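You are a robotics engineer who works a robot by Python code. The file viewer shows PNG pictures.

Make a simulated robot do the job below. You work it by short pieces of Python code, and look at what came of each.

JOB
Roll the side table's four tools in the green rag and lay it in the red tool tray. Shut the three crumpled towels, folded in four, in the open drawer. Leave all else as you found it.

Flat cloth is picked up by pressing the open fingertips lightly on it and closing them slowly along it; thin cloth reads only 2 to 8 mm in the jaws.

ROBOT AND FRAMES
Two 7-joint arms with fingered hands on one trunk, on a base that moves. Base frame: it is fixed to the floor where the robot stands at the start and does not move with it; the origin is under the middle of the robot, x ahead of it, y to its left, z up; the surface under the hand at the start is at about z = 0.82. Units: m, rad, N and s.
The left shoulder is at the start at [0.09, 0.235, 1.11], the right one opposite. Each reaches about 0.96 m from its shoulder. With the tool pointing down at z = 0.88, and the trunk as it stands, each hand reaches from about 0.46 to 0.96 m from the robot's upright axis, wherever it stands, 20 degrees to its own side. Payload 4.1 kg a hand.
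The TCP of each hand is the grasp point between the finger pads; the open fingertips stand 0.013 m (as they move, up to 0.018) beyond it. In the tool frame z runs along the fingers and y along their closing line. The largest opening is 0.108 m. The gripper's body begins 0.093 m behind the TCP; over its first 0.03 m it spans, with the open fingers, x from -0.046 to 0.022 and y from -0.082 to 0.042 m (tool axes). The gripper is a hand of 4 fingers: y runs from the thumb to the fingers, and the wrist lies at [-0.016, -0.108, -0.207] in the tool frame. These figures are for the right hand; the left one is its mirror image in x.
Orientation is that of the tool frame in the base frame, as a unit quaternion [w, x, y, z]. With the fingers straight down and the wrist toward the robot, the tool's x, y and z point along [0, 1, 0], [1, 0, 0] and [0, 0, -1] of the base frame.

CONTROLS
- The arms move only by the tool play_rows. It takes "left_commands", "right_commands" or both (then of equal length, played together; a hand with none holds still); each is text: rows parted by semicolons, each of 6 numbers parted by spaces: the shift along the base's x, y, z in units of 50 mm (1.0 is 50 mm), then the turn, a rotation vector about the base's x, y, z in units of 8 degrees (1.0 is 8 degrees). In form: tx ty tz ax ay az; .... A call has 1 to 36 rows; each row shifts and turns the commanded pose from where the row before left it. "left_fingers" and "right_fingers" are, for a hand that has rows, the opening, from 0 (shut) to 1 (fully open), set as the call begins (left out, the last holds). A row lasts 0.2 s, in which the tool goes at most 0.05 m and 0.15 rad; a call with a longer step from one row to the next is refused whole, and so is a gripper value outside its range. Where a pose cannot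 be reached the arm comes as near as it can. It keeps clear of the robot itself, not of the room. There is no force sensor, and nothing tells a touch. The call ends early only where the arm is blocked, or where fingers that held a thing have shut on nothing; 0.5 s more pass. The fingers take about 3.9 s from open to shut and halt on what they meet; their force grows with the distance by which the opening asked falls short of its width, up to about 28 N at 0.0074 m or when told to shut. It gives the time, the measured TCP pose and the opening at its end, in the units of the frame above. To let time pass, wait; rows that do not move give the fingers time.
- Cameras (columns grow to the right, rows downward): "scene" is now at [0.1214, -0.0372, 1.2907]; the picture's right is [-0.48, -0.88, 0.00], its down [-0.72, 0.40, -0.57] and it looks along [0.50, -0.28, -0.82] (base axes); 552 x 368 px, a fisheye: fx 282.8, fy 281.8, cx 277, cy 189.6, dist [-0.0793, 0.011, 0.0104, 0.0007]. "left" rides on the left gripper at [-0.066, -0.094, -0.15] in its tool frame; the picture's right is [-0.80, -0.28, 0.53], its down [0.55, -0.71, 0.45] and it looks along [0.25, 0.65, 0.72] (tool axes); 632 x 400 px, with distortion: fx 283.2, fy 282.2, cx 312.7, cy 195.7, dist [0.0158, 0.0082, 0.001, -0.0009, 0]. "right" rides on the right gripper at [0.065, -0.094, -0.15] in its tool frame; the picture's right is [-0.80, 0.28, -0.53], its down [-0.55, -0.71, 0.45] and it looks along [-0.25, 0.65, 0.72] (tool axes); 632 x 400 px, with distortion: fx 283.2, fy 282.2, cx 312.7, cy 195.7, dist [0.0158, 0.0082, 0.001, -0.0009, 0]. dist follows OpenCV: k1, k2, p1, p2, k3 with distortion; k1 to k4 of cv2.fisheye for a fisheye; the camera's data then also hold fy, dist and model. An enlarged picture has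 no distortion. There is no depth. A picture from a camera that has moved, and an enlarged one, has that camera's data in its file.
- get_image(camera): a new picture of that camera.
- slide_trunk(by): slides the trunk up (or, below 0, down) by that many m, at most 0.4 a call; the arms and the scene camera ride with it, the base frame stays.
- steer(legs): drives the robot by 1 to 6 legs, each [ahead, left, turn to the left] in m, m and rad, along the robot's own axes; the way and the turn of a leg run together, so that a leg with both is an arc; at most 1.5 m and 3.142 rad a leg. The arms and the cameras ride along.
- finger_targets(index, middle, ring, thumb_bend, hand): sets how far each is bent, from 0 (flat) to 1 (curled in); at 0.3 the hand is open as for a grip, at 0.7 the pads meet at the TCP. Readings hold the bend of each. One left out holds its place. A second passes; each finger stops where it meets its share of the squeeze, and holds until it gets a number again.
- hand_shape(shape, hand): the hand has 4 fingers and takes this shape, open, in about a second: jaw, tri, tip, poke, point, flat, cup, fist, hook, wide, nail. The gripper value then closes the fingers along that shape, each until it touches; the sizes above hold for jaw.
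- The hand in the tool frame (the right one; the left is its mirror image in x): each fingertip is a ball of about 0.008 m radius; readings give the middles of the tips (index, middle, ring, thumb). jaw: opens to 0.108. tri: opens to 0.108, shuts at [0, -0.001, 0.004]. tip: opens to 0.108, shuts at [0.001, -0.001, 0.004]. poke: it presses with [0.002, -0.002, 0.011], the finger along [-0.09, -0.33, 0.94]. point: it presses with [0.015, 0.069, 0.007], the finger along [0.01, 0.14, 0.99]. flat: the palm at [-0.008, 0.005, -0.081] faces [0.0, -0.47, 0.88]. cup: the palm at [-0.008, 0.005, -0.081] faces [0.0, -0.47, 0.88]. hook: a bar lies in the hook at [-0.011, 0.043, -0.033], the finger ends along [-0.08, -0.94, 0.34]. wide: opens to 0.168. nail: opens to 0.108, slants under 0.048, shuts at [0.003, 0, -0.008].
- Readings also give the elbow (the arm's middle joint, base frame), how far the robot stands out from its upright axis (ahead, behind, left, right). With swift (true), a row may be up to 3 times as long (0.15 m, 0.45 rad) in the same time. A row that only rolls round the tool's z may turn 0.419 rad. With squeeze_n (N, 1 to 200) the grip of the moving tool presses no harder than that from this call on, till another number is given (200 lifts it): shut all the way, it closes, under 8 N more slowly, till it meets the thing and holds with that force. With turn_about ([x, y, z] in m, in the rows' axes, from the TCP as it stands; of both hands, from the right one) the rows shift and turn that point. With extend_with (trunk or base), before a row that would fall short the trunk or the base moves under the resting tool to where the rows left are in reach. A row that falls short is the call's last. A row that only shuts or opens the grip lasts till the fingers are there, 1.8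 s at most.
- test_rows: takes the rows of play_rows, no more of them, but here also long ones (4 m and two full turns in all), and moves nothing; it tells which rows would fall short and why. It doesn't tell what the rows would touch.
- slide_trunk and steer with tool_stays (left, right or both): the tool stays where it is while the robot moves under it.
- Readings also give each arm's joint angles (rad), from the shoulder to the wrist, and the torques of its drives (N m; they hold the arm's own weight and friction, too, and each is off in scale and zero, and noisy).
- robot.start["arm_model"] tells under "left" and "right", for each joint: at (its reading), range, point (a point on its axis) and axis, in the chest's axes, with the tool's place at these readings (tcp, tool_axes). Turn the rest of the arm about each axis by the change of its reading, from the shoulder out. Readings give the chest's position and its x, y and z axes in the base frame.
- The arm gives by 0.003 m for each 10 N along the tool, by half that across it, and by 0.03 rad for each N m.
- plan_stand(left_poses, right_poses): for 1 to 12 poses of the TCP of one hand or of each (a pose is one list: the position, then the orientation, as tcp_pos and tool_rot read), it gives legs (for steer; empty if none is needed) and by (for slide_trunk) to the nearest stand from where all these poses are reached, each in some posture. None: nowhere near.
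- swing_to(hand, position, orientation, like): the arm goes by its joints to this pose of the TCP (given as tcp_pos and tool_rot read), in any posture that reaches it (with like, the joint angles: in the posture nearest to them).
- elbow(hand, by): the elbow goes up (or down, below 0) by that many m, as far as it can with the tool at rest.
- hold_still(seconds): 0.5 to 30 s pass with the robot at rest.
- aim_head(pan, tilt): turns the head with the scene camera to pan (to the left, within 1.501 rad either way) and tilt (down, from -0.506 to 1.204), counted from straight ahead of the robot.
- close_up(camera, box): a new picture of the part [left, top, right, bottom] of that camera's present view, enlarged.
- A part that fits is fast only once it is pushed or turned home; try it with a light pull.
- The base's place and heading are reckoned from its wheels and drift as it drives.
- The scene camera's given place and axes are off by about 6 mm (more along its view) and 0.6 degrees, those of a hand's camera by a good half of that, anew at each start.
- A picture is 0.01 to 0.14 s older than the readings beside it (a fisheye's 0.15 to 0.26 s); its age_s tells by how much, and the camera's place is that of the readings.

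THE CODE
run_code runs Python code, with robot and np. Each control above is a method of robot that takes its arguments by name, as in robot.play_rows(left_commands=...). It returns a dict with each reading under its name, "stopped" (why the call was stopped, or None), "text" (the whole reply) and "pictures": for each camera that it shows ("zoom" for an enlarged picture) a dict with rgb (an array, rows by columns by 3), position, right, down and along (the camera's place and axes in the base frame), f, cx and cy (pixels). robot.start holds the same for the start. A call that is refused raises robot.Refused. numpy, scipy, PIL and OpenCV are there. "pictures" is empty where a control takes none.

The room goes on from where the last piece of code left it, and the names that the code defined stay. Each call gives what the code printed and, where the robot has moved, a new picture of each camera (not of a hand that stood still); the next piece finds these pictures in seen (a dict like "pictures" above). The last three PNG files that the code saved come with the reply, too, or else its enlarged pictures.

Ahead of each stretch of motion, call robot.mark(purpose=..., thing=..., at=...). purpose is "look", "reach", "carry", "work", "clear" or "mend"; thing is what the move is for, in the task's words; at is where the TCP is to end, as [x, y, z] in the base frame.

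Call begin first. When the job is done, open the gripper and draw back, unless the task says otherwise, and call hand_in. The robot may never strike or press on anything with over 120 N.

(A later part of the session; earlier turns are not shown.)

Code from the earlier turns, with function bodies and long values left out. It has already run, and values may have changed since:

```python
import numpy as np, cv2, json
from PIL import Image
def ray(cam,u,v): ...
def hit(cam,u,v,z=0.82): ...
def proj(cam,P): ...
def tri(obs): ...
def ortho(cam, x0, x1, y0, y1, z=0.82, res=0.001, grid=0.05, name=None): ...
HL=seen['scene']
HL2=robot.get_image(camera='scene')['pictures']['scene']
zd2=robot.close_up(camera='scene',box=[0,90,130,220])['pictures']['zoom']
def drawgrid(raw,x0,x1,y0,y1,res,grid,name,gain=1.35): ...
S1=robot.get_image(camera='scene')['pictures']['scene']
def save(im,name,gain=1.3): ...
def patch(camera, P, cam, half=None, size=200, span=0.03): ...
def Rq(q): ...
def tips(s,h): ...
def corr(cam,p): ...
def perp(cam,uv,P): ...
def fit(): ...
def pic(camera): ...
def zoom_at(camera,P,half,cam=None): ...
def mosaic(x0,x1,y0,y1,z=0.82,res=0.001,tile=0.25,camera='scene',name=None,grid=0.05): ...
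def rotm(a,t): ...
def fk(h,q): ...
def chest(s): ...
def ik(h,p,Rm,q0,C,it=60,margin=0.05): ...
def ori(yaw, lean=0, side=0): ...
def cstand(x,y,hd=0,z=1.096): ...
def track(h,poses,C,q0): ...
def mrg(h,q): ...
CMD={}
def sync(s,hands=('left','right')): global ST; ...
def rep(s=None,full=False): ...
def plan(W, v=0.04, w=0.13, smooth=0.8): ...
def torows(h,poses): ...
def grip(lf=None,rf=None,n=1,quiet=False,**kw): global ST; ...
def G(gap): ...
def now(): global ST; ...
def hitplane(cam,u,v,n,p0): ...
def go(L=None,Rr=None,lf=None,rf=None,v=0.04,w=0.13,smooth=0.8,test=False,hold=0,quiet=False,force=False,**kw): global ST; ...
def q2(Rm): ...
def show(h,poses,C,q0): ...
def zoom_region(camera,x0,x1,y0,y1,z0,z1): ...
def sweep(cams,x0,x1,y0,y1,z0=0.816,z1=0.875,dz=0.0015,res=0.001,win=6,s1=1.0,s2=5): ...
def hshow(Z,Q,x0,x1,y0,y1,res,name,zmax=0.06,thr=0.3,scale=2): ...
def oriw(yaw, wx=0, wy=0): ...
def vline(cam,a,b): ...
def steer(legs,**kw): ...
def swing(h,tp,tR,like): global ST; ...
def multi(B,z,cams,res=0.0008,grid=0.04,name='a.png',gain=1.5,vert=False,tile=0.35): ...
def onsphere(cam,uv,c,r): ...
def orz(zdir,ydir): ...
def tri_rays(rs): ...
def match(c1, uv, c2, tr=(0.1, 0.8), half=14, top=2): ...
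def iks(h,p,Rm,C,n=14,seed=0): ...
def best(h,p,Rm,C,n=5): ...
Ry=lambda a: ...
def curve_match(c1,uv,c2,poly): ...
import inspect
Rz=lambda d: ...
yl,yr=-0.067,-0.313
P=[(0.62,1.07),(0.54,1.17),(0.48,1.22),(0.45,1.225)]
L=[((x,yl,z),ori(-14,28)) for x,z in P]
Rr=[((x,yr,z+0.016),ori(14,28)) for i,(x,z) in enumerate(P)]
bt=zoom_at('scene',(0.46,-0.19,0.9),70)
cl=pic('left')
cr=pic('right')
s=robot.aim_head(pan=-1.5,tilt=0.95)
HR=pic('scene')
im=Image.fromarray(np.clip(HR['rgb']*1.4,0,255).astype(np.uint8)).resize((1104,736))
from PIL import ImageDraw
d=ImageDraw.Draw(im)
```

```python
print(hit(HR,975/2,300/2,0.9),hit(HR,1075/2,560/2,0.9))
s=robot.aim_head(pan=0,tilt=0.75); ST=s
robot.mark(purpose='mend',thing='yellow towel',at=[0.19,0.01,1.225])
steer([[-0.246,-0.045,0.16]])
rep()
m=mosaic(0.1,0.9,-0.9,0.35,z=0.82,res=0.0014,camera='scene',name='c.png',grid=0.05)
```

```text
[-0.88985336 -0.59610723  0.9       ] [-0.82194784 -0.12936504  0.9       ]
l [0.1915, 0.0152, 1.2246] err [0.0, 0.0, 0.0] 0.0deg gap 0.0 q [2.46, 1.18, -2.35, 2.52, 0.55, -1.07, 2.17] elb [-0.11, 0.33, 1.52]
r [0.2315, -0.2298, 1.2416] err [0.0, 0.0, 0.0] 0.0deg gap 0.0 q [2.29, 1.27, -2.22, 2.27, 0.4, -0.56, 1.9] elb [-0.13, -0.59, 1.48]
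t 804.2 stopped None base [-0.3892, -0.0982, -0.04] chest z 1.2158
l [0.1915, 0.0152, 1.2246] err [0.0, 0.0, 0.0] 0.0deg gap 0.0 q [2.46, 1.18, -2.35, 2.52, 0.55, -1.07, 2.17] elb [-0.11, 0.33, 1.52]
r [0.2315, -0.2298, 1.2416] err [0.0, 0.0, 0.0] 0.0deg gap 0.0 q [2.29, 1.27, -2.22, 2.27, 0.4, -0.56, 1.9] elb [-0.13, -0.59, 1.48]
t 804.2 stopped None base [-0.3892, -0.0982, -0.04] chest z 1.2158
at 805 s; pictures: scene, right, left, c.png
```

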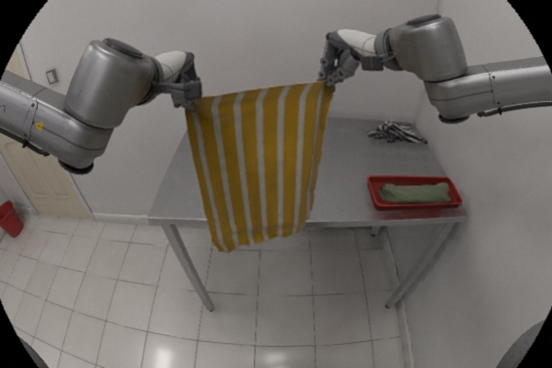

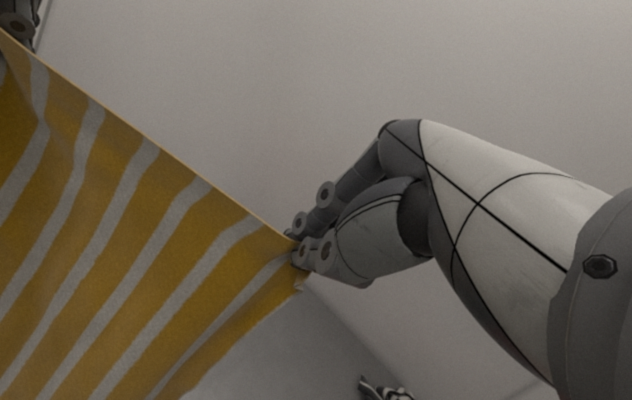

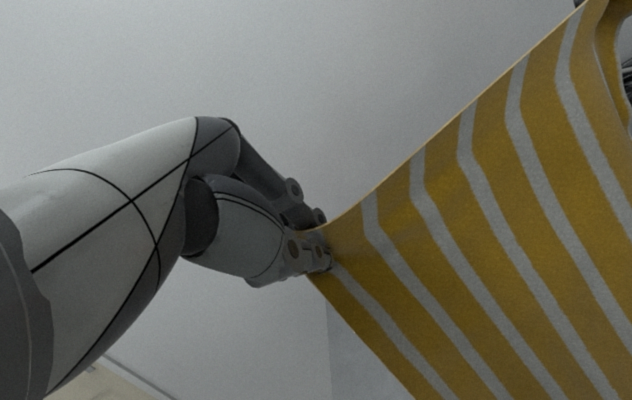

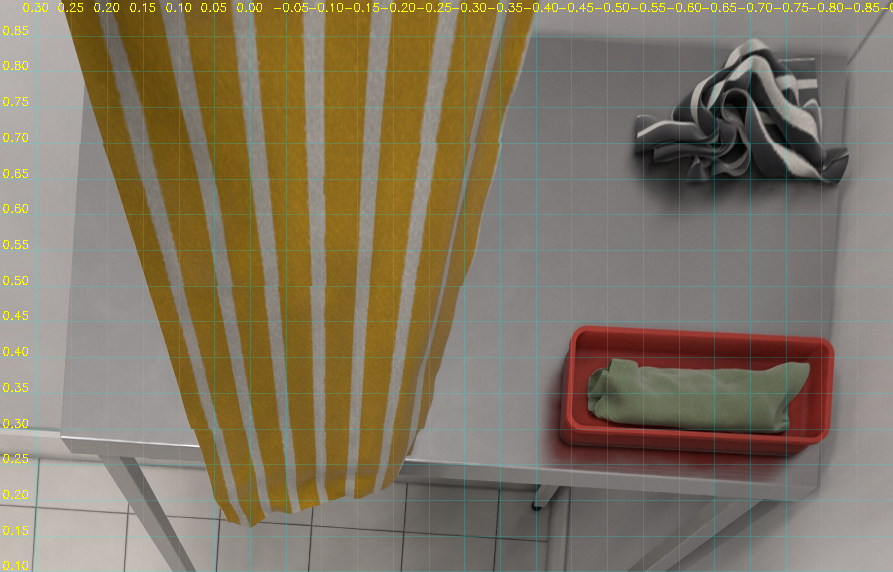

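```python
TH=-3.8
TO=np.array([0.264,-0.10]); TA=np.array([np.cos(np.radians(TH)),np.sin(np.radians(TH))]); TB=np.array([-TA[1],TA[0]])
def T(s,l,z): return np.array([*(TO+s*TA+l*TB),z])
def Ti(p): d=np.array(p[:2])-TO; return np.round([d@TA,d@TB]+list(p[2:]),4)
P=[(-0.07,1.19,28),(-0.07,1.125,28),(-0.02,1.095,28),(0.06,1.065,30),(0.15,1.03,32),(0.24,0.995,34),(0.29,0.985,35)]
L=[(T(s_,0.124,z),ori(TH-6,l)) for s_,z,l in P]
Rr=[(T(s_+0.012*min(1,max(0,i-1)/3),-0.124,z+0.014),ori(TH+0,l)) for i,(s_,z,l) in enumerate(P)]
C=chest(ST)
show('left',L,C,np.array(ST['left_joint angles'])); show('right',Rr,C,np.array(ST['right_joint angles']))
go(L,Rr,v=0.03,test=True)
```

```text
l [0.2  0.03 1.19] err 0.004 [ 2.38  1.22 -2.45  2.46  0.31 -0.95  2.2 ] elb [-0.1   0.35  1.49]
l [0.2  0.03 1.12] err 0.002 [ 2.19  1.15 -2.45  2.46  0.11 -1.06  2.32] elb [-0.05  0.34  1.46]
l [0.25 0.03 1.1 ] err 0.000 [ 2.02  1.11 -2.34  2.31  0.09 -1.01  2.28] elb [-0.02  0.34  1.42]
l [0.33 0.02 1.06] err 0.000 [ 1.81  1.05 -2.17  2.04  0.06 -0.92  2.22] elb [0.01 0.33 1.36]
l [0.42 0.01 1.03] err 0.000 [ 1.63  0.92 -2.03  1.68  0.01 -0.77  2.18] elb [0.05 0.31 1.3 ]
l [0.51 0.01 1.  ] err 0.000 [ 1.47  0.74 -1.9   1.23 -0.05 -0.55  2.16] elb [0.07 0.26 1.23]
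l [0.56 0.   0.98] err 0.000 [ 1.4   0.6  -1.83  0.9  -0.09 -0.38  2.15] elb [0.08 0.22 1.19]
r [ 0.19 -0.22  1.2 ] err 0.002 [ 2.55  0.9  -2.46  2.46  0.58 -1.06  2.46] elb [-0.12 -0.45  1.56]
r [ 0.19 -0.22  1.14] err 0.008 [ 2.34  0.86 -2.42  2.46  0.44 -1.21  2.53] elb [-0.06 -0.45  1.51]
r [ 0.24 -0.22  1.11] err 0.000 [ 2.16  0.86 -2.35  2.32  0.38 -1.2   2.45] elb [-0.03 -0.47  1.47]
r [ 0.32 -0.23  1.08] err 0.000 [ 1.94  0.85 -2.21  2.05  0.31 -1.13  2.31] elb [ 0.01 -0.49  1.4 ]
r [ 0.42 -0.23  1.04] err 0.000 [ 1.74  0.76 -2.09  1.69  0.25 -0.98  2.21] elb [ 0.04 -0.48  1.33]
r [ 0.51 -0.24  1.01] err 0.000 [ 1.57  0.61 -2.    1.25  0.21 -0.77  2.14] elb [ 0.06 -0.44  1.25]
r [ 0.56 -0.24  1.  ] err 0.000 [ 1.5   0.49 -1.97  0.92  0.22 -0.6   2.09] elb [ 0.07 -0.4   1.21]
22 rows: every row is in reach
at 808 s; pictures: scene
```

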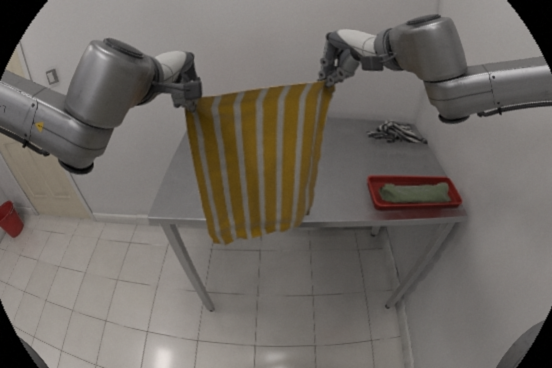

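```python
robot.mark(purpose='work',thing='yellow towel',at=T(0.29,0,0.985).round(3).tolist())
P0=[(-0.078,1.20,22),(-0.078,1.125,18)]
go([(T(s_,0.124,z),ori(TH-6,l)) for s_,z,l in P0],[(T(s_,-0.124,z+0.014),ori(TH+0,l)) for s_,z,l in P0],v=0.03,hold=1)
bt=zoom_at('scene',T(-0.05,0,0.85),80); save(bt,'d.png',1.6)
```

```text
l [0.1932, 0.0296, 1.1253] err [-1.2, 0.7, 0.3] 0.2deg gap 0.0 q [2.1, 1.25, -2.21, 2.49, 0.46, -1.01, 2.02] elb [-0.06, 0.37, 1.44]
r [0.177, -0.2183, 1.1397] err [-1.0, 0.3, 0.7] 0.4deg gap 0.0 q [2.26, 0.98, -2.2, 2.48, 0.71, -1.17, 2.27] elb [-0.07, -0.5, 1.49]
t 811.0 stopped None base [-0.3891, -0.0982, -0.04] chest z 1.2167
at 811 s; pictures: scene, right, left, d.png
```

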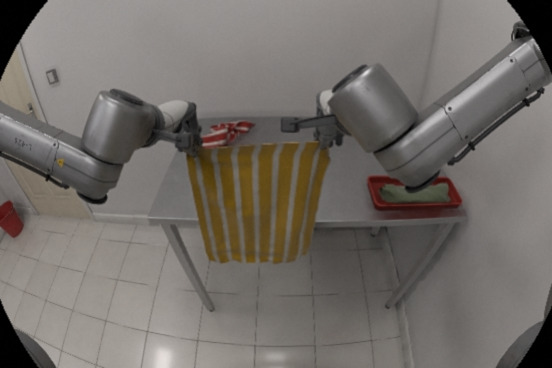

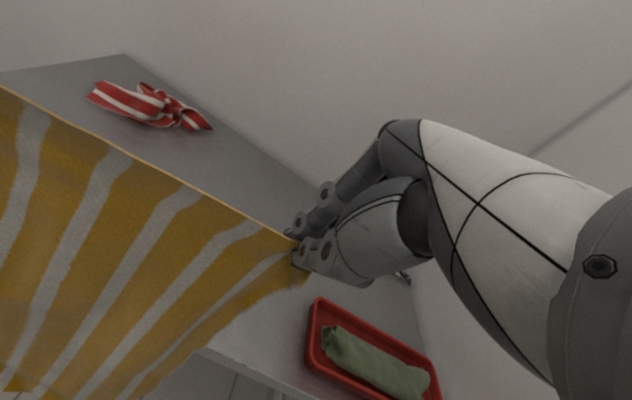

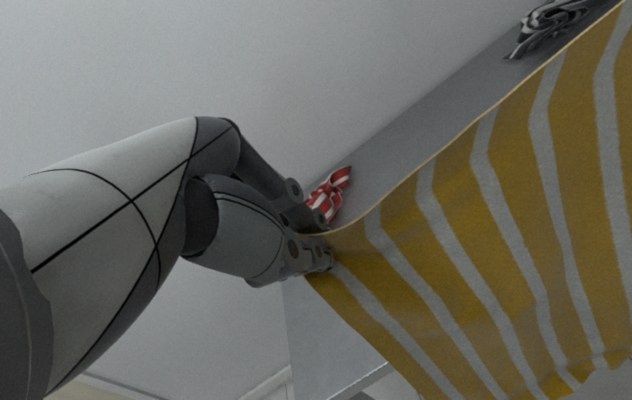

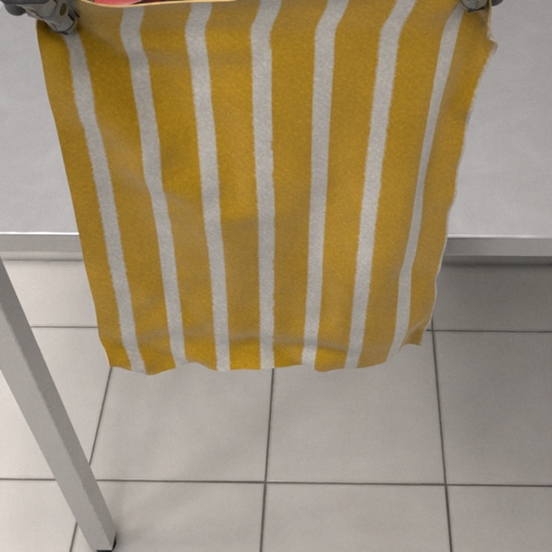

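```python
P=[(-0.02,1.095,24),(0.06,1.065,28),(0.15,1.03,32),(0.24,0.995,34),(0.29,0.985,35)]
L=[(T(s_,0.124,z),ori(TH-6,l)) for s_,z,l in P]
Rr=[(T(s_+0.010*min(1,i/3),-0.124,z+0.014),ori(TH+0,l)) for i,(s_,z,l) in enumerate(P)]
go(L,Rr,v=0.028,hold=1)
m=mosaic(0.22,0.62,-0.30,0.10,z=0.823,res=0.0006,camera='scene',name='c.png',grid=0.04)
```

```text
l [0.5607, 0.0048, 0.985] err [-0.9, 0.3, 0.0] 0.1deg gap 0.0 q [1.46, 0.63, -1.95, 0.96, -0.13, -0.4, 2.3] elb [0.08, 0.22, 1.21]
r [0.5553, -0.2431, 0.9991] err [0.2, 0.5, 0.1] 0.2deg gap 0.0 q [1.6, 0.49, -2.17, 1.0, 0.23, -0.61, 2.28] elb [0.07, -0.4, 1.25]
t 819.6 stopped None base [-0.389, -0.0982, -0.04] chest z 1.2156
at 820 s; pictures: scene, right, left, c.png
```

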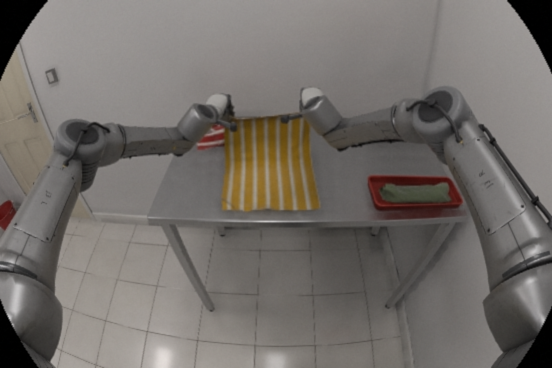

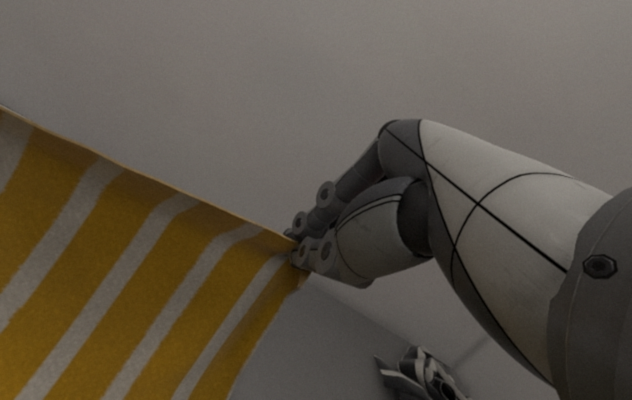

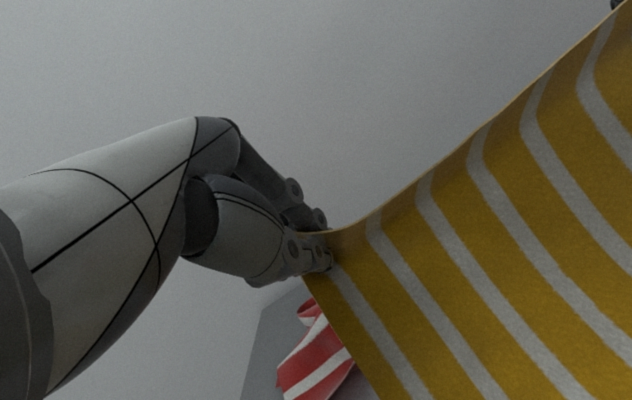

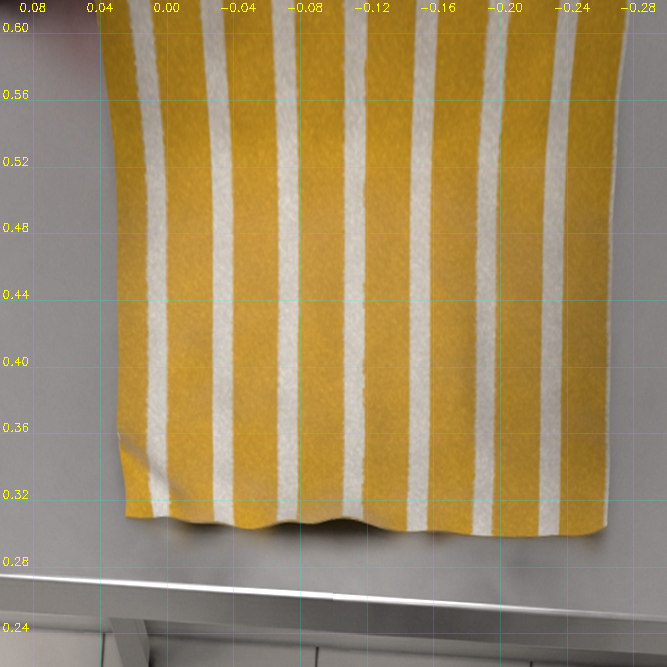

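```python
robot.mark(purpose='work',thing='yellow towel',at=[0.338,0.011,0.85])
PL=[(0.50,0.987),(0.43,0.965),(0.377,0.922),(0.348,0.878),(0.339,0.85)]
PR=[(0.49,1.002),(0.415,0.978),(0.357,0.93),(0.324,0.88),(0.314,0.85)]
L=[((x,0.011,z),ori(-6,35)) for x,z in PL]; Rr=[((x,-0.236,z),ori(0,35)) for x,z in PR]
go(L,Rr,v=0.025,hold=1)
m=mosaic(0.24,0.56,-0.30,0.08,z=0.826,res=0.0006,camera='scene',name='c.png',grid=0.04)
bl=zoom_at('left',(0.335,0.0,0.83),90); br=zoom_at('right',(0.31,-0.23,0.83),90); save([bl,br],'d.png',1.6)
```

```text
l [0.3384, 0.0112, 0.8507] err [-0.6, 0.2, 0.7] 0.2deg gap 0.0 q [1.32, 0.78, -2.09, 1.7, -0.3, -1.15, 2.4] elb [0.05, 0.29, 1.18]
r [0.3131, -0.2363, 0.8505] err [-0.9, -0.3, 0.5] 0.1deg gap 0.0 q [1.34, 0.71, -2.11, 1.75, -0.23, -1.26, 2.39] elb [0.03, -0.5, 1.18]
t 824.3 stopped None base [-0.3891, -0.0982, -0.04] chest z 1.2162
at 825 s; pictures: scene, right, left, c.png, d.png
```

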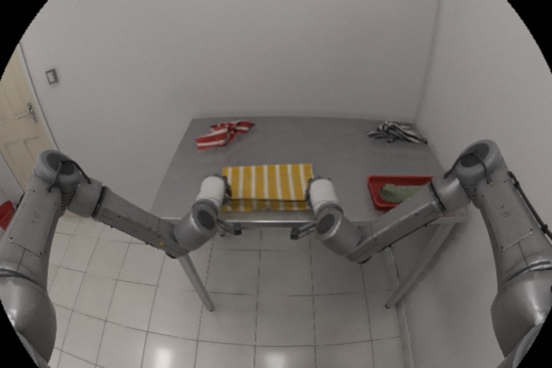

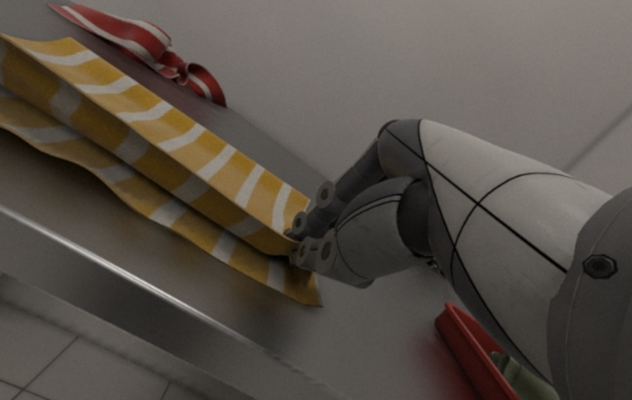

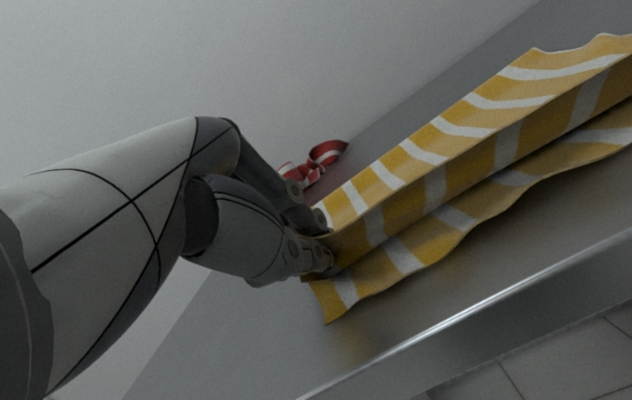

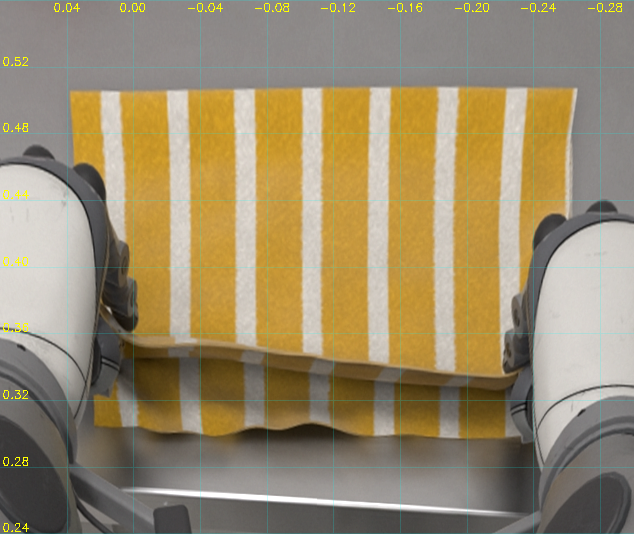

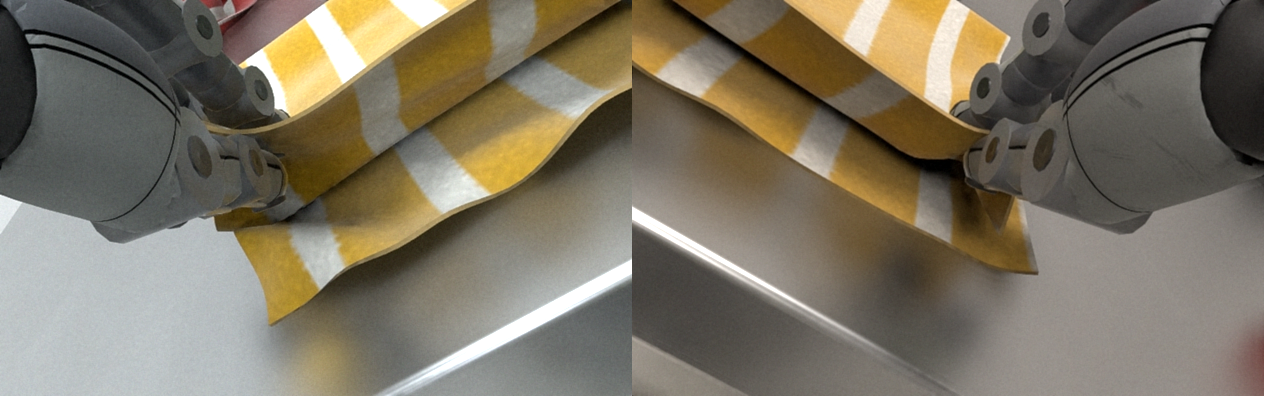

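```python
go([((0.336,0.007,0.846),ori(-6,35))],[((0.311,-0.240,0.846),ori(0,35))],v=0.02,quiet=True)
robot.mark(purpose='clear',thing='yellow towel',at=[0.29,0.03,0.93])
grip(lf=G(0.02),rf=G(0.02),quiet=True)
go([((0.305,0.007,0.847),ori(-6,35)),((0.285,0.012,0.87),ori(-8,33)),((0.29,0.04,0.94),ori(-25,25))],
   [((0.283,-0.240,0.847),ori(0,35)),((0.265,-0.245,0.87),ori(2,33)),((0.275,-0.275,0.94),ori(20,25))],v=0.022)
m=mosaic(0.24,0.56,-0.30,0.08,z=0.826,res=0.0006,camera='scene',name='c.png',grid=0.04)
bl=zoom_at('left',(0.38,-0.05,0.83),130); br=zoom_at('right',(0.38,-0.18,0.83),130); save([bl,br],'d.png',1.6)
```

```text
l [0.289, 0.0399, 0.9402] err [-1.0, -0.1, 0.2] 0.3deg gap 0.022 q [1.53, 1.11, -2.14, 1.94, -0.39, -0.66, 2.3] elb [0.0, 0.37, 1.29]
r [0.2742, -0.2749, 0.9395] err [-0.8, 0.1, -0.5] 0.4deg gap 0.019 q [1.56, 1.06, -2.17, 1.96, -0.35, -0.72, 2.3] elb [-0.02, -0.59, 1.29]
t 832.7 stopped None base [-0.3891, -0.0982, -0.04] chest z 1.2154
at 833 s; pictures: scene, right, left, c.png, d.png
```

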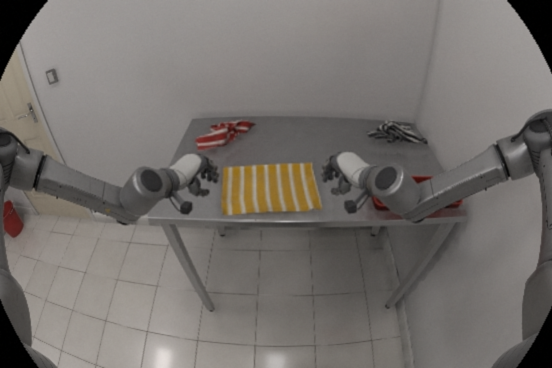

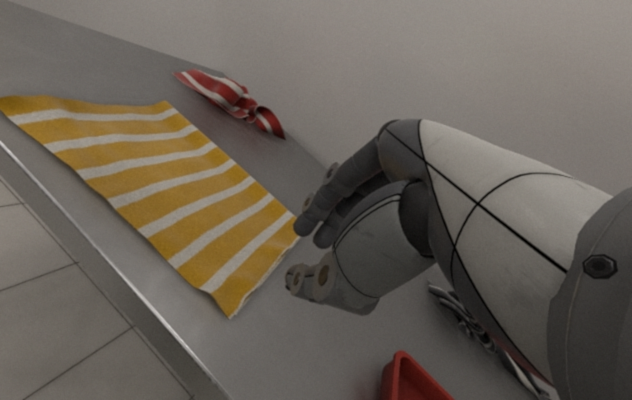

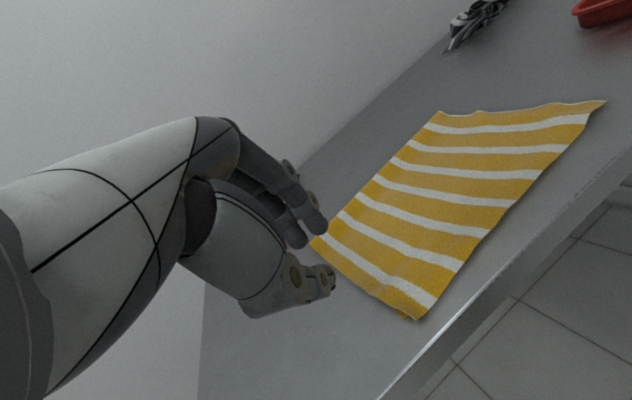

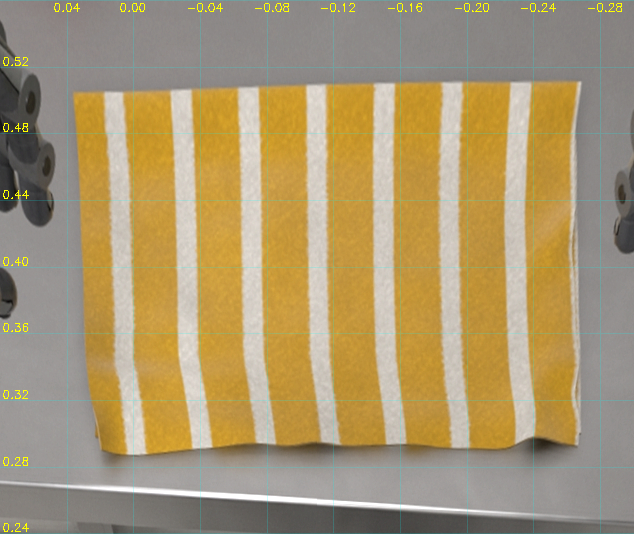

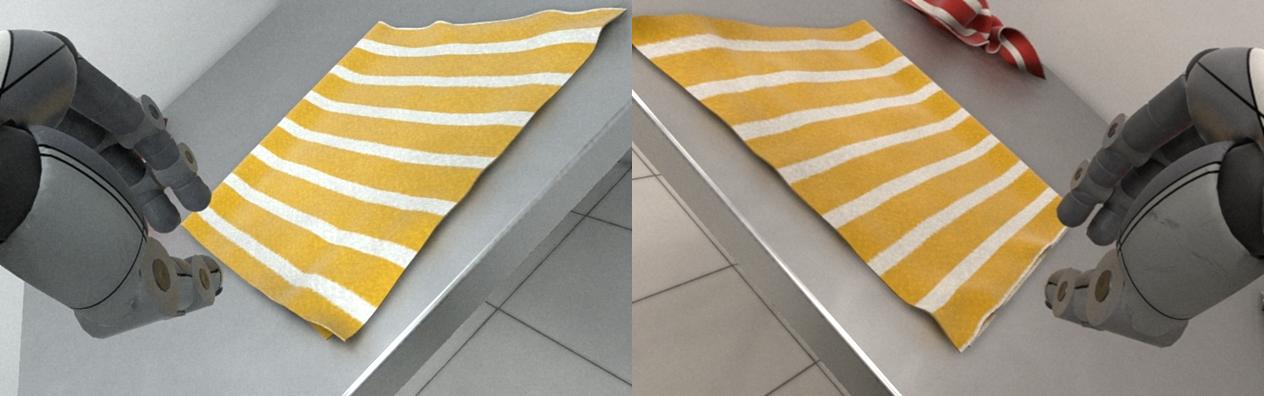

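```python
robot.mark(purpose='reach',thing='yellow towel',at=[0.394,-0.117,0.834])
c0=np.array([0.394,-0.117]); y0=-89.5
go([((0.35,-0.03,0.93),ori(-60,12)),((*c0,0.875),ori(y0,1)),((*c0,0.85),ori(y0,1))],lf=G(0.09),v=0.03,w=0.13,quiet=True)
go([((*c0,0.834),ori(y0,1))],v=0.008,hold=1)
print(np.round(tips(ST,'left'),4))
bl=zoom_at('left',(0.394,-0.117,0.83),130); br=zoom_at('right',(0.394,-0.117,0.83),90); save([bl,br],'d.png',1.6)
```

```text
12 rows: left hand would fall short: row 12 (row 12: the arm is stretched; short by 0.007 m and 0.0 rad; the last pose is in reach with the trunk moved by -0.05 m; with extend_with the robot looks for a place from which the rows are in reach)
Traceback (most recent call last):
  File "code267", line 3, in <module>
    go([((0.35,-0.03,0.93),ori(-60,12)),((*c0,0.875),ori(y0,1)),((*c0,0.85),ori(y0,1))],lf=G(0.09),v=0.03,w=0.13,quiet=True)
    ~~^^^^^^^^^^^^^^^^^^^^^^^^^^^^^^^^^^^^^^^^^^^^^^^^^^^^^^^^^^^^^^^^^^^^^^^^^^^^^^^^^^^^^^^^^^^^^^^^^^^^^^^^^^^^^^^^^^^^^^
  File "code33", line 17, in go
    if not ok and not force: raise RuntimeError('not in reach; nothing moved')
                             ^^^^^^^^^^^^^^^^^^^^^^^^^^^^^^^^^^^^^^^^^^^^^^^^^
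RuntimeError: not in reach; nothing moved
at 833 s; pictures: scene
```

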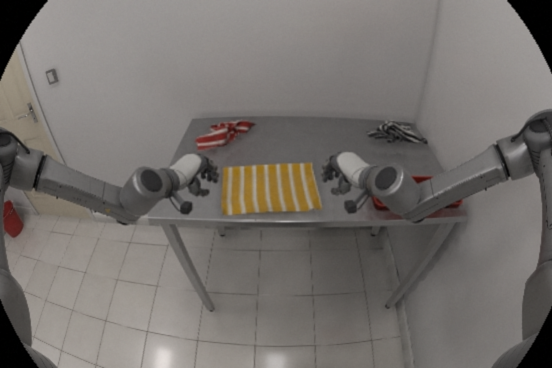

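```python
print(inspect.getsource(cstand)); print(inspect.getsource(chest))
bx,by,bh=ST['robot x, y, heading']
ql=np.array(ST['left_joint angles']); qr=np.array(ST['right_joint angles'])
c1_=T(0.106,0,0)[:2]
for zc in (1.215,1.11):
    C=cstand(bx,by,bh,zc); print('chest',zc)
    for ya in (-89.5,-65):
        show('left',[((*c0,0.834),ori(ya,1)),((*(c0+c1_)/2,0.834),ori(ya+43,1)),((*c1_,0.834),ori(ya+86,1))],C,ql)
    show('left',[(T(-0.03,0.1,0.92),ori(-15,35)),(T(-0.07,0.085,0.85),ori(TH-20,65)),(T(-0.024,0.075,0.826),ori(TH-20,78))],C,ql)
    show('right',[(T(-0.03,-0.1,0.92),ori(15,35)),(T(-0.07,-0.085,0.85),ori(TH+20,65)),(T(-0.024,-0.075,0.826),ori(TH+20,78))],C,qr)
```

```text
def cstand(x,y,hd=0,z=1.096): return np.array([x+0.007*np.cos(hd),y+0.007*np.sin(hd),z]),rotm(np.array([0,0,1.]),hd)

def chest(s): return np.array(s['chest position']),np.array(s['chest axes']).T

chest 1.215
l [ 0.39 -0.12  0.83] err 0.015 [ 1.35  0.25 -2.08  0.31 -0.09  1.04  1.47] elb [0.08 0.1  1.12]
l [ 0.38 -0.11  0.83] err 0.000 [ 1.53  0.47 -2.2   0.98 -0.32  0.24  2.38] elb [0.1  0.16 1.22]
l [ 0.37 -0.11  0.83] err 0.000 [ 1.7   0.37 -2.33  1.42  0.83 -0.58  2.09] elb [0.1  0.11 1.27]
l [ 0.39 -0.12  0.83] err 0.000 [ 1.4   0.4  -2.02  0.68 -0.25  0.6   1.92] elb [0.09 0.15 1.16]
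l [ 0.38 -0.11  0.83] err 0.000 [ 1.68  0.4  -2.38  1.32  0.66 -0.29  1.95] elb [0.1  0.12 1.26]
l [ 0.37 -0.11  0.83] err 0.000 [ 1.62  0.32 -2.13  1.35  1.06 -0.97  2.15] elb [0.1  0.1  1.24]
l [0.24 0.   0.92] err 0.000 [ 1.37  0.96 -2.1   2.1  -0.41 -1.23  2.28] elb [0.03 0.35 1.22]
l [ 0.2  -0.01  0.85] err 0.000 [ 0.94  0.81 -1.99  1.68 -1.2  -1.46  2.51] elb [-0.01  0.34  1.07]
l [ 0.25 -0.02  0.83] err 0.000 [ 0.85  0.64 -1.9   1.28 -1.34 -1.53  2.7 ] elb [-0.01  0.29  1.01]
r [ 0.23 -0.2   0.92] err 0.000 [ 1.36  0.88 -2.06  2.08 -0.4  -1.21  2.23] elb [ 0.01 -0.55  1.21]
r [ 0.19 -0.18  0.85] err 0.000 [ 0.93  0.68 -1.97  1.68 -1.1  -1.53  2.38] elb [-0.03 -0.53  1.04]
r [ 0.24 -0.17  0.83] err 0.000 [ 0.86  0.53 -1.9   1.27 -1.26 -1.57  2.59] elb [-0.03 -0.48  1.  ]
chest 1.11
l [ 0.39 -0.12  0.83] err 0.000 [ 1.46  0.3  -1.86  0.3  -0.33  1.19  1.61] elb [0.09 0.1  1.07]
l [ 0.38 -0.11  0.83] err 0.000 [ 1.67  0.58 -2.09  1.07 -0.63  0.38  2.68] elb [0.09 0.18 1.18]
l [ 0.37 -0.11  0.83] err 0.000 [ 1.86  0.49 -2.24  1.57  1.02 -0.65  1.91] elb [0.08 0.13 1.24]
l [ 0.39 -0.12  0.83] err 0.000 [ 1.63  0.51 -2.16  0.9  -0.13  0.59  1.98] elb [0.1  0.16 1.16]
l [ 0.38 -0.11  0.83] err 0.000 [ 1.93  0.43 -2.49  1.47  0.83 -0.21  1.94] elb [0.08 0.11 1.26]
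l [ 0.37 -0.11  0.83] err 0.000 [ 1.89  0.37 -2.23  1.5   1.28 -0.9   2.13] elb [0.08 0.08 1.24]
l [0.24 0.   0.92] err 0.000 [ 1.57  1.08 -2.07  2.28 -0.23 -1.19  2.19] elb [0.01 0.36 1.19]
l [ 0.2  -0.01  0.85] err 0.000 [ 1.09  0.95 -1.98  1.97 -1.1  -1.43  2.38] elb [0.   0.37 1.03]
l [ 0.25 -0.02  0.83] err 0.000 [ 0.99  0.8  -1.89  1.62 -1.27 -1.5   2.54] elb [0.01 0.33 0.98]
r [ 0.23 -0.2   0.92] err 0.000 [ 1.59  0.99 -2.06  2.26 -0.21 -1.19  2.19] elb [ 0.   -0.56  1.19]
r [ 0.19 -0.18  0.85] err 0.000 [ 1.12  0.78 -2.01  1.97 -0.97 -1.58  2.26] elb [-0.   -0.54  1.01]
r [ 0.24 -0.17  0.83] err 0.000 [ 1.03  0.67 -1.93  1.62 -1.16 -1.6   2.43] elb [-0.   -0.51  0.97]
at 833 s; pictures: none, as the robot has not moved
```

```python
y0=-66
go([((0.35,-0.04,0.93),ori(-48,12)),((*c0,0.88),ori(y0,1)),((*c0,0.85),ori(y0,1))],lf=G(0.09),v=0.03,w=0.13,quiet=True)
go([((*c0,0.834),ori(y0,1))],v=0.008,hold=1)
print(np.round(tips(ST,'left'),4))
bl=zoom_at('left',(0.394,-0.117,0.83),130); br=zoom_at('right',(0.394,-0.117,0.83),90); save([bl,br],'d.png',1.6)
W=[((*(c0+(c1_-c0)*t),0.834),ori(y0+85.7*t,1)) for t in np.linspace(0.125,1,8)]
go(W,v=0.02,w=0.09,test=True)
```

```text
l [0.3933, -0.1174, 0.8341] err [-0.7, -0.4, 0.1] 0.2deg gap 0.0916 q [1.4, 0.41, -2.0, 0.69, -0.27, 0.61, 1.91] elb [0.09, 0.15, 1.16]
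r [0.2742, -0.2756, 0.9396] err [-0.8, -0.6, -0.4] 0.3deg gap 0.019 q [1.56, 1.06, -2.17, 1.96, -0.35, -0.72, 2.3] elb [-0.02, -0.59, 1.29]
t 837.0 stopped None base [-0.3891, -0.0982, -0.04] chest z 1.2158
[[ 0.4059 -0.1683  0.8313]
 [ 0.4237 -0.1612  0.8314]
 [ 0.4397 -0.1549  0.8355]
 [ 0.3774 -0.0671  0.8298]]
19 rows: every row is in reach
at 837 s; pictures: scene, left, d.png
```

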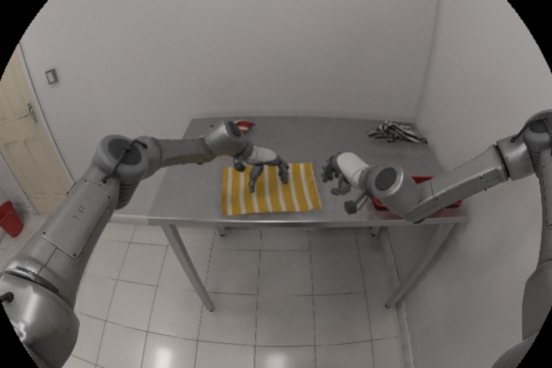

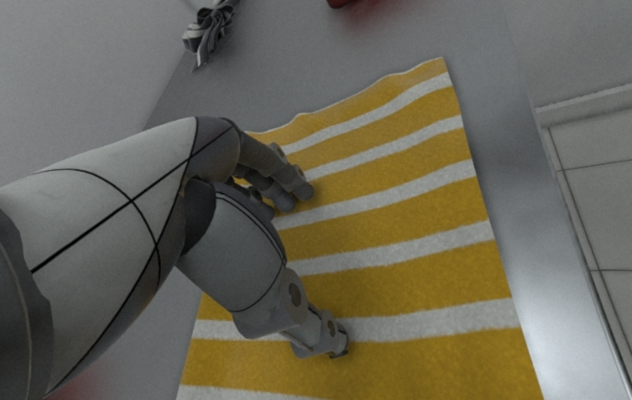

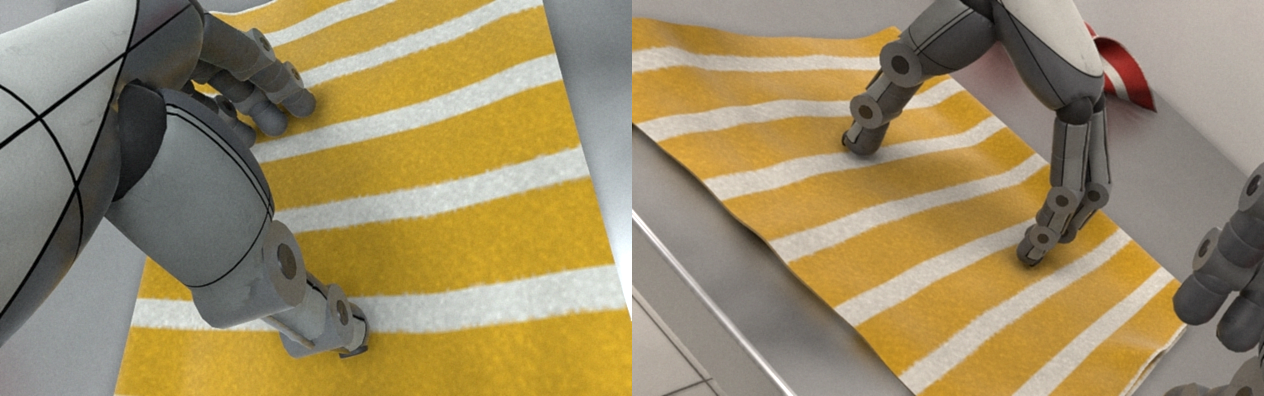

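```python
robot.mark(purpose='work',thing='yellow towel',at=[*c1_.round(3),0.834])
ts=np.linspace(0.125,1,8)
W=[((*(c0+(c1_-c0)*t**2),0.8335),ori(y0+85.7*t,0.5)) for t in ts]
pr0=CMD['right'][0]; pr1=T(-0.06,-0.19,0.92)
Wr=[(pr0+(pr1-pr0)*t,ori(20,25+22*t)) for t in ts]
go(W,Wr,v=0.02,w=0.09,hold=1)
m=mosaic(0.16,0.56,-0.30,0.08,z=0.826,res=0.0006,camera='scene',name='c.png',grid=0.04)
br=zoom_at('right',(0.33,-0.117,0.83),140); save([br],'d.png',1.6)
```

```text
l [0.3684, -0.1074, 0.8344] err [-1.4, -0.4, 0.9] 0.4deg gap 0.092 q [1.62, 0.35, -2.11, 1.37, 1.03, -0.96, 2.13] elb [0.09, 0.1, 1.24]
r [0.191, -0.2849, 0.9194] err [-0.5, 0.7, -0.6] 0.5deg gap 0.019 q [1.21, 1.1, -2.1, 2.05, -0.92, -1.17, 2.42] elb [-0.06, -0.63, 1.2]
t 843.0 stopped None base [-0.3891, -0.0982, -0.04] chest z 1.2158
at 843 s; pictures: scene, right, left, c.png, d.png
```

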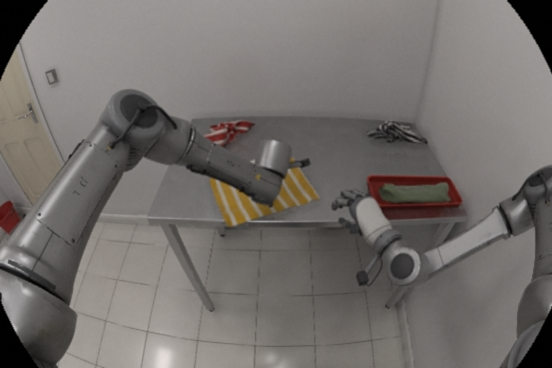

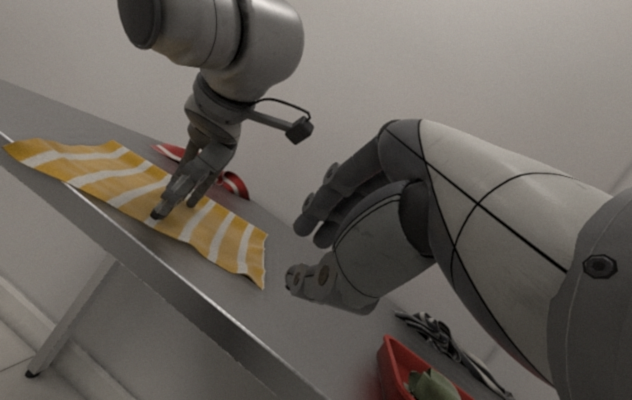

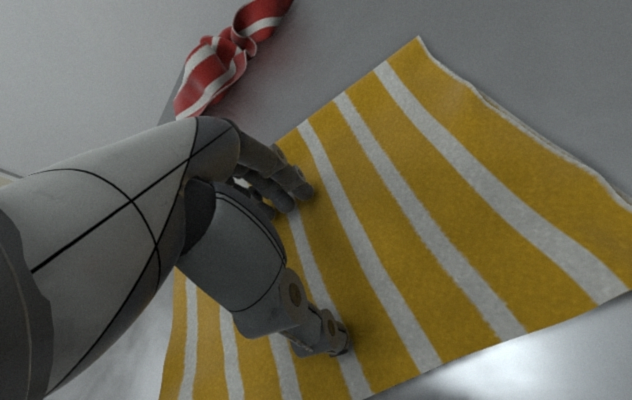

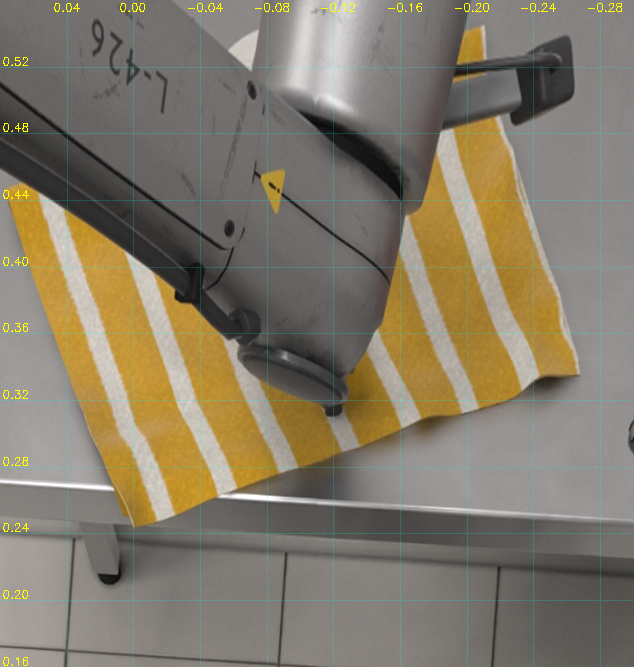

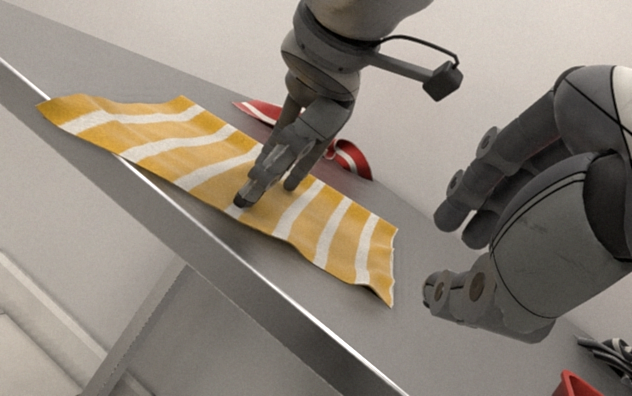

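```python
robot.mark(purpose='mend',thing='yellow towel',at=[0.38,-0.107,0.8305])
p=CMD['left'][0].copy()
go([((p[0],p[1],0.8305),ori(19.7,0.5))],v=0.004,hold=1,quiet=True); rep(full=True)
go([((p[0]+0.008,p[1]+0.002,0.8305),ori(44.7,0.5))],v=0.01,w=0.06,hold=1); 
m=mosaic(0.16,0.60,-0.30,0.12,z=0.826,res=0.0006,camera='scene',name='c.png',grid=0.04)
br=zoom_at('right',(0.33,-0.117,0.83),140); save([br],'d.png',1.6)
```

```text
l [0.3687, -0.1072, 0.8333] err [-1.1, -0.2, 2.8] 0.2deg gap 0.0874 q [1.62, 0.35, -2.11, 1.37, 1.03, -0.96, 2.13] elb [0.09, 0.1, 1.24]
   tips [[-0.0089, 0.0534, 0.0043], [0.0094, 0.0526, 0.0039], [0.0265, 0.0531, 0.0012], [0.0057, -0.0536, 0.0013]] bend [0.37, 0.37, 0.37, 0.38] tq [26.38, 6.01, 4.12, -0.77, -0.49, -0.2, 0.05]
r [0.1908, -0.2848, 0.9194] err [-0.7, 0.8, -0.6] 0.5deg gap 0.019 q [1.21, 1.1, -2.1, 2.05, -0.92, -1.17, 2.42] elb [-0.06, -0.63, 1.2]
   tips [[0.0095, 0.0176, 0.0052], [-0.0094, 0.0181, 0.0037], [-0.027, 0.0179, 0.0], [-0.0015, -0.0191, 0.0038]] bend [0.62, 0.62, 0.63, 0.63] tq [16.34, 8.69, 6.19, 3.09, -0.58, -1.05, 0.1]
t 844.3 stopped None base [-0.3891, -0.0982, -0.04] chest z 1.2158
l [0.3769, -0.1052, 0.8335] err [-0.9, -0.2, 3.0] 0.2deg gap 0.0904 q [1.59, 0.21, -2.04, 1.13, 1.29, -1.22, 2.25] elb [0.09, 0.06, 1.21]
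r [0.1908, -0.2849, 0.9195] err [-0.7, 0.7, -0.5] 0.5deg gap 0.019 q [1.22, 1.1, -2.1, 2.05, -0.92, -1.17, 2.42] elb [-0.06, -0.63, 1.2]
t 846.6 stopped None base [-0.3891, -0.0982, -0.04] chest z 1.2153
at 847 s; pictures: scene, left, c.png, d.png
```

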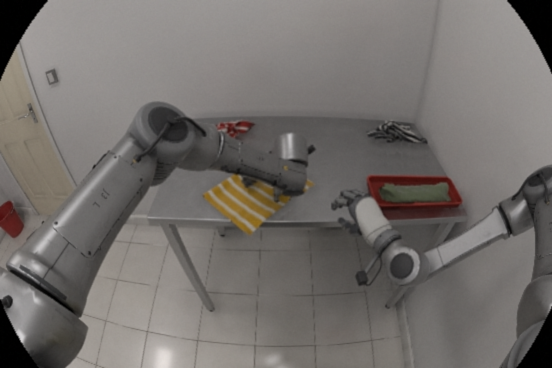

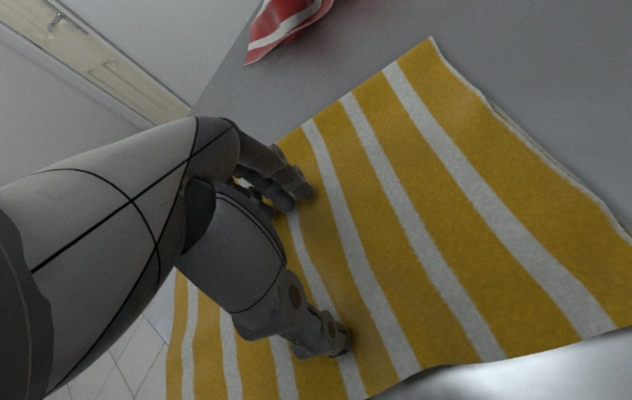

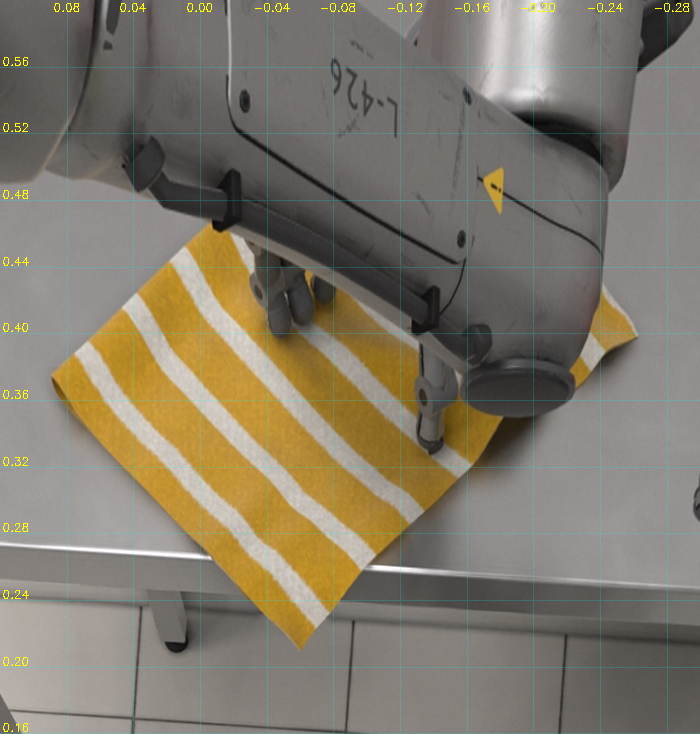

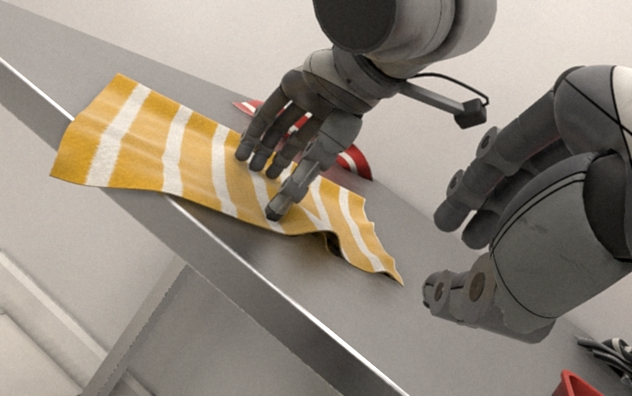

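```python
p=CMD['left'][0].copy()
H0=np.array([0.408,-0.109]); H1=T(0.129,0,0)[:2]
go([((p[0],p[1],0.858),ori(40,0.5)),((*H0,0.865),ori(-35,0.5)),((*H0,0.846),ori(-46.3,0.5))],v=0.025,w=0.14,quiet=True)
go([((*H0,0.8305),ori(-46.3,0.5))],v=0.008,hold=1,quiet=True)
robot.mark(purpose='work',thing='yellow towel',at=[*H1.round(3),0.8305])
go([((*(H0+(H1-H0)*t),0.8305),ori(-46.3+42.5*t,0.5)) for t in (0.33,0.66,1)],v=0.01,w=0.07,hold=1)
m=mosaic(0.16,0.60,-0.30,0.12,z=0.826,res=0.0006,camera='scene',name='c.png',grid=0.04)
br=zoom_at('right',(0.28,-0.1,0.83),150); save([br],'d.png',1.6)
```

```text
l [0.3924, -0.1097, 0.8334] err [-0.3, -1.2, 2.9] 0.5deg gap 0.0897 q [1.49, 0.45, -1.95, 1.32, 0.83, -0.76, 1.7] elb [0.09, 0.15, 1.2]
r [0.1909, -0.2851, 0.9195] err [-0.6, 0.5, -0.5] 0.5deg gap 0.019 q [1.22, 1.1, -2.11, 2.05, -0.92, -1.18, 2.43] elb [-0.06, -0.63, 1.2]
t 854.2 stopped None base [-0.3891, -0.0982, -0.04] chest z 1.2168
at 854 s; pictures: scene, left, c.png, d.png
```

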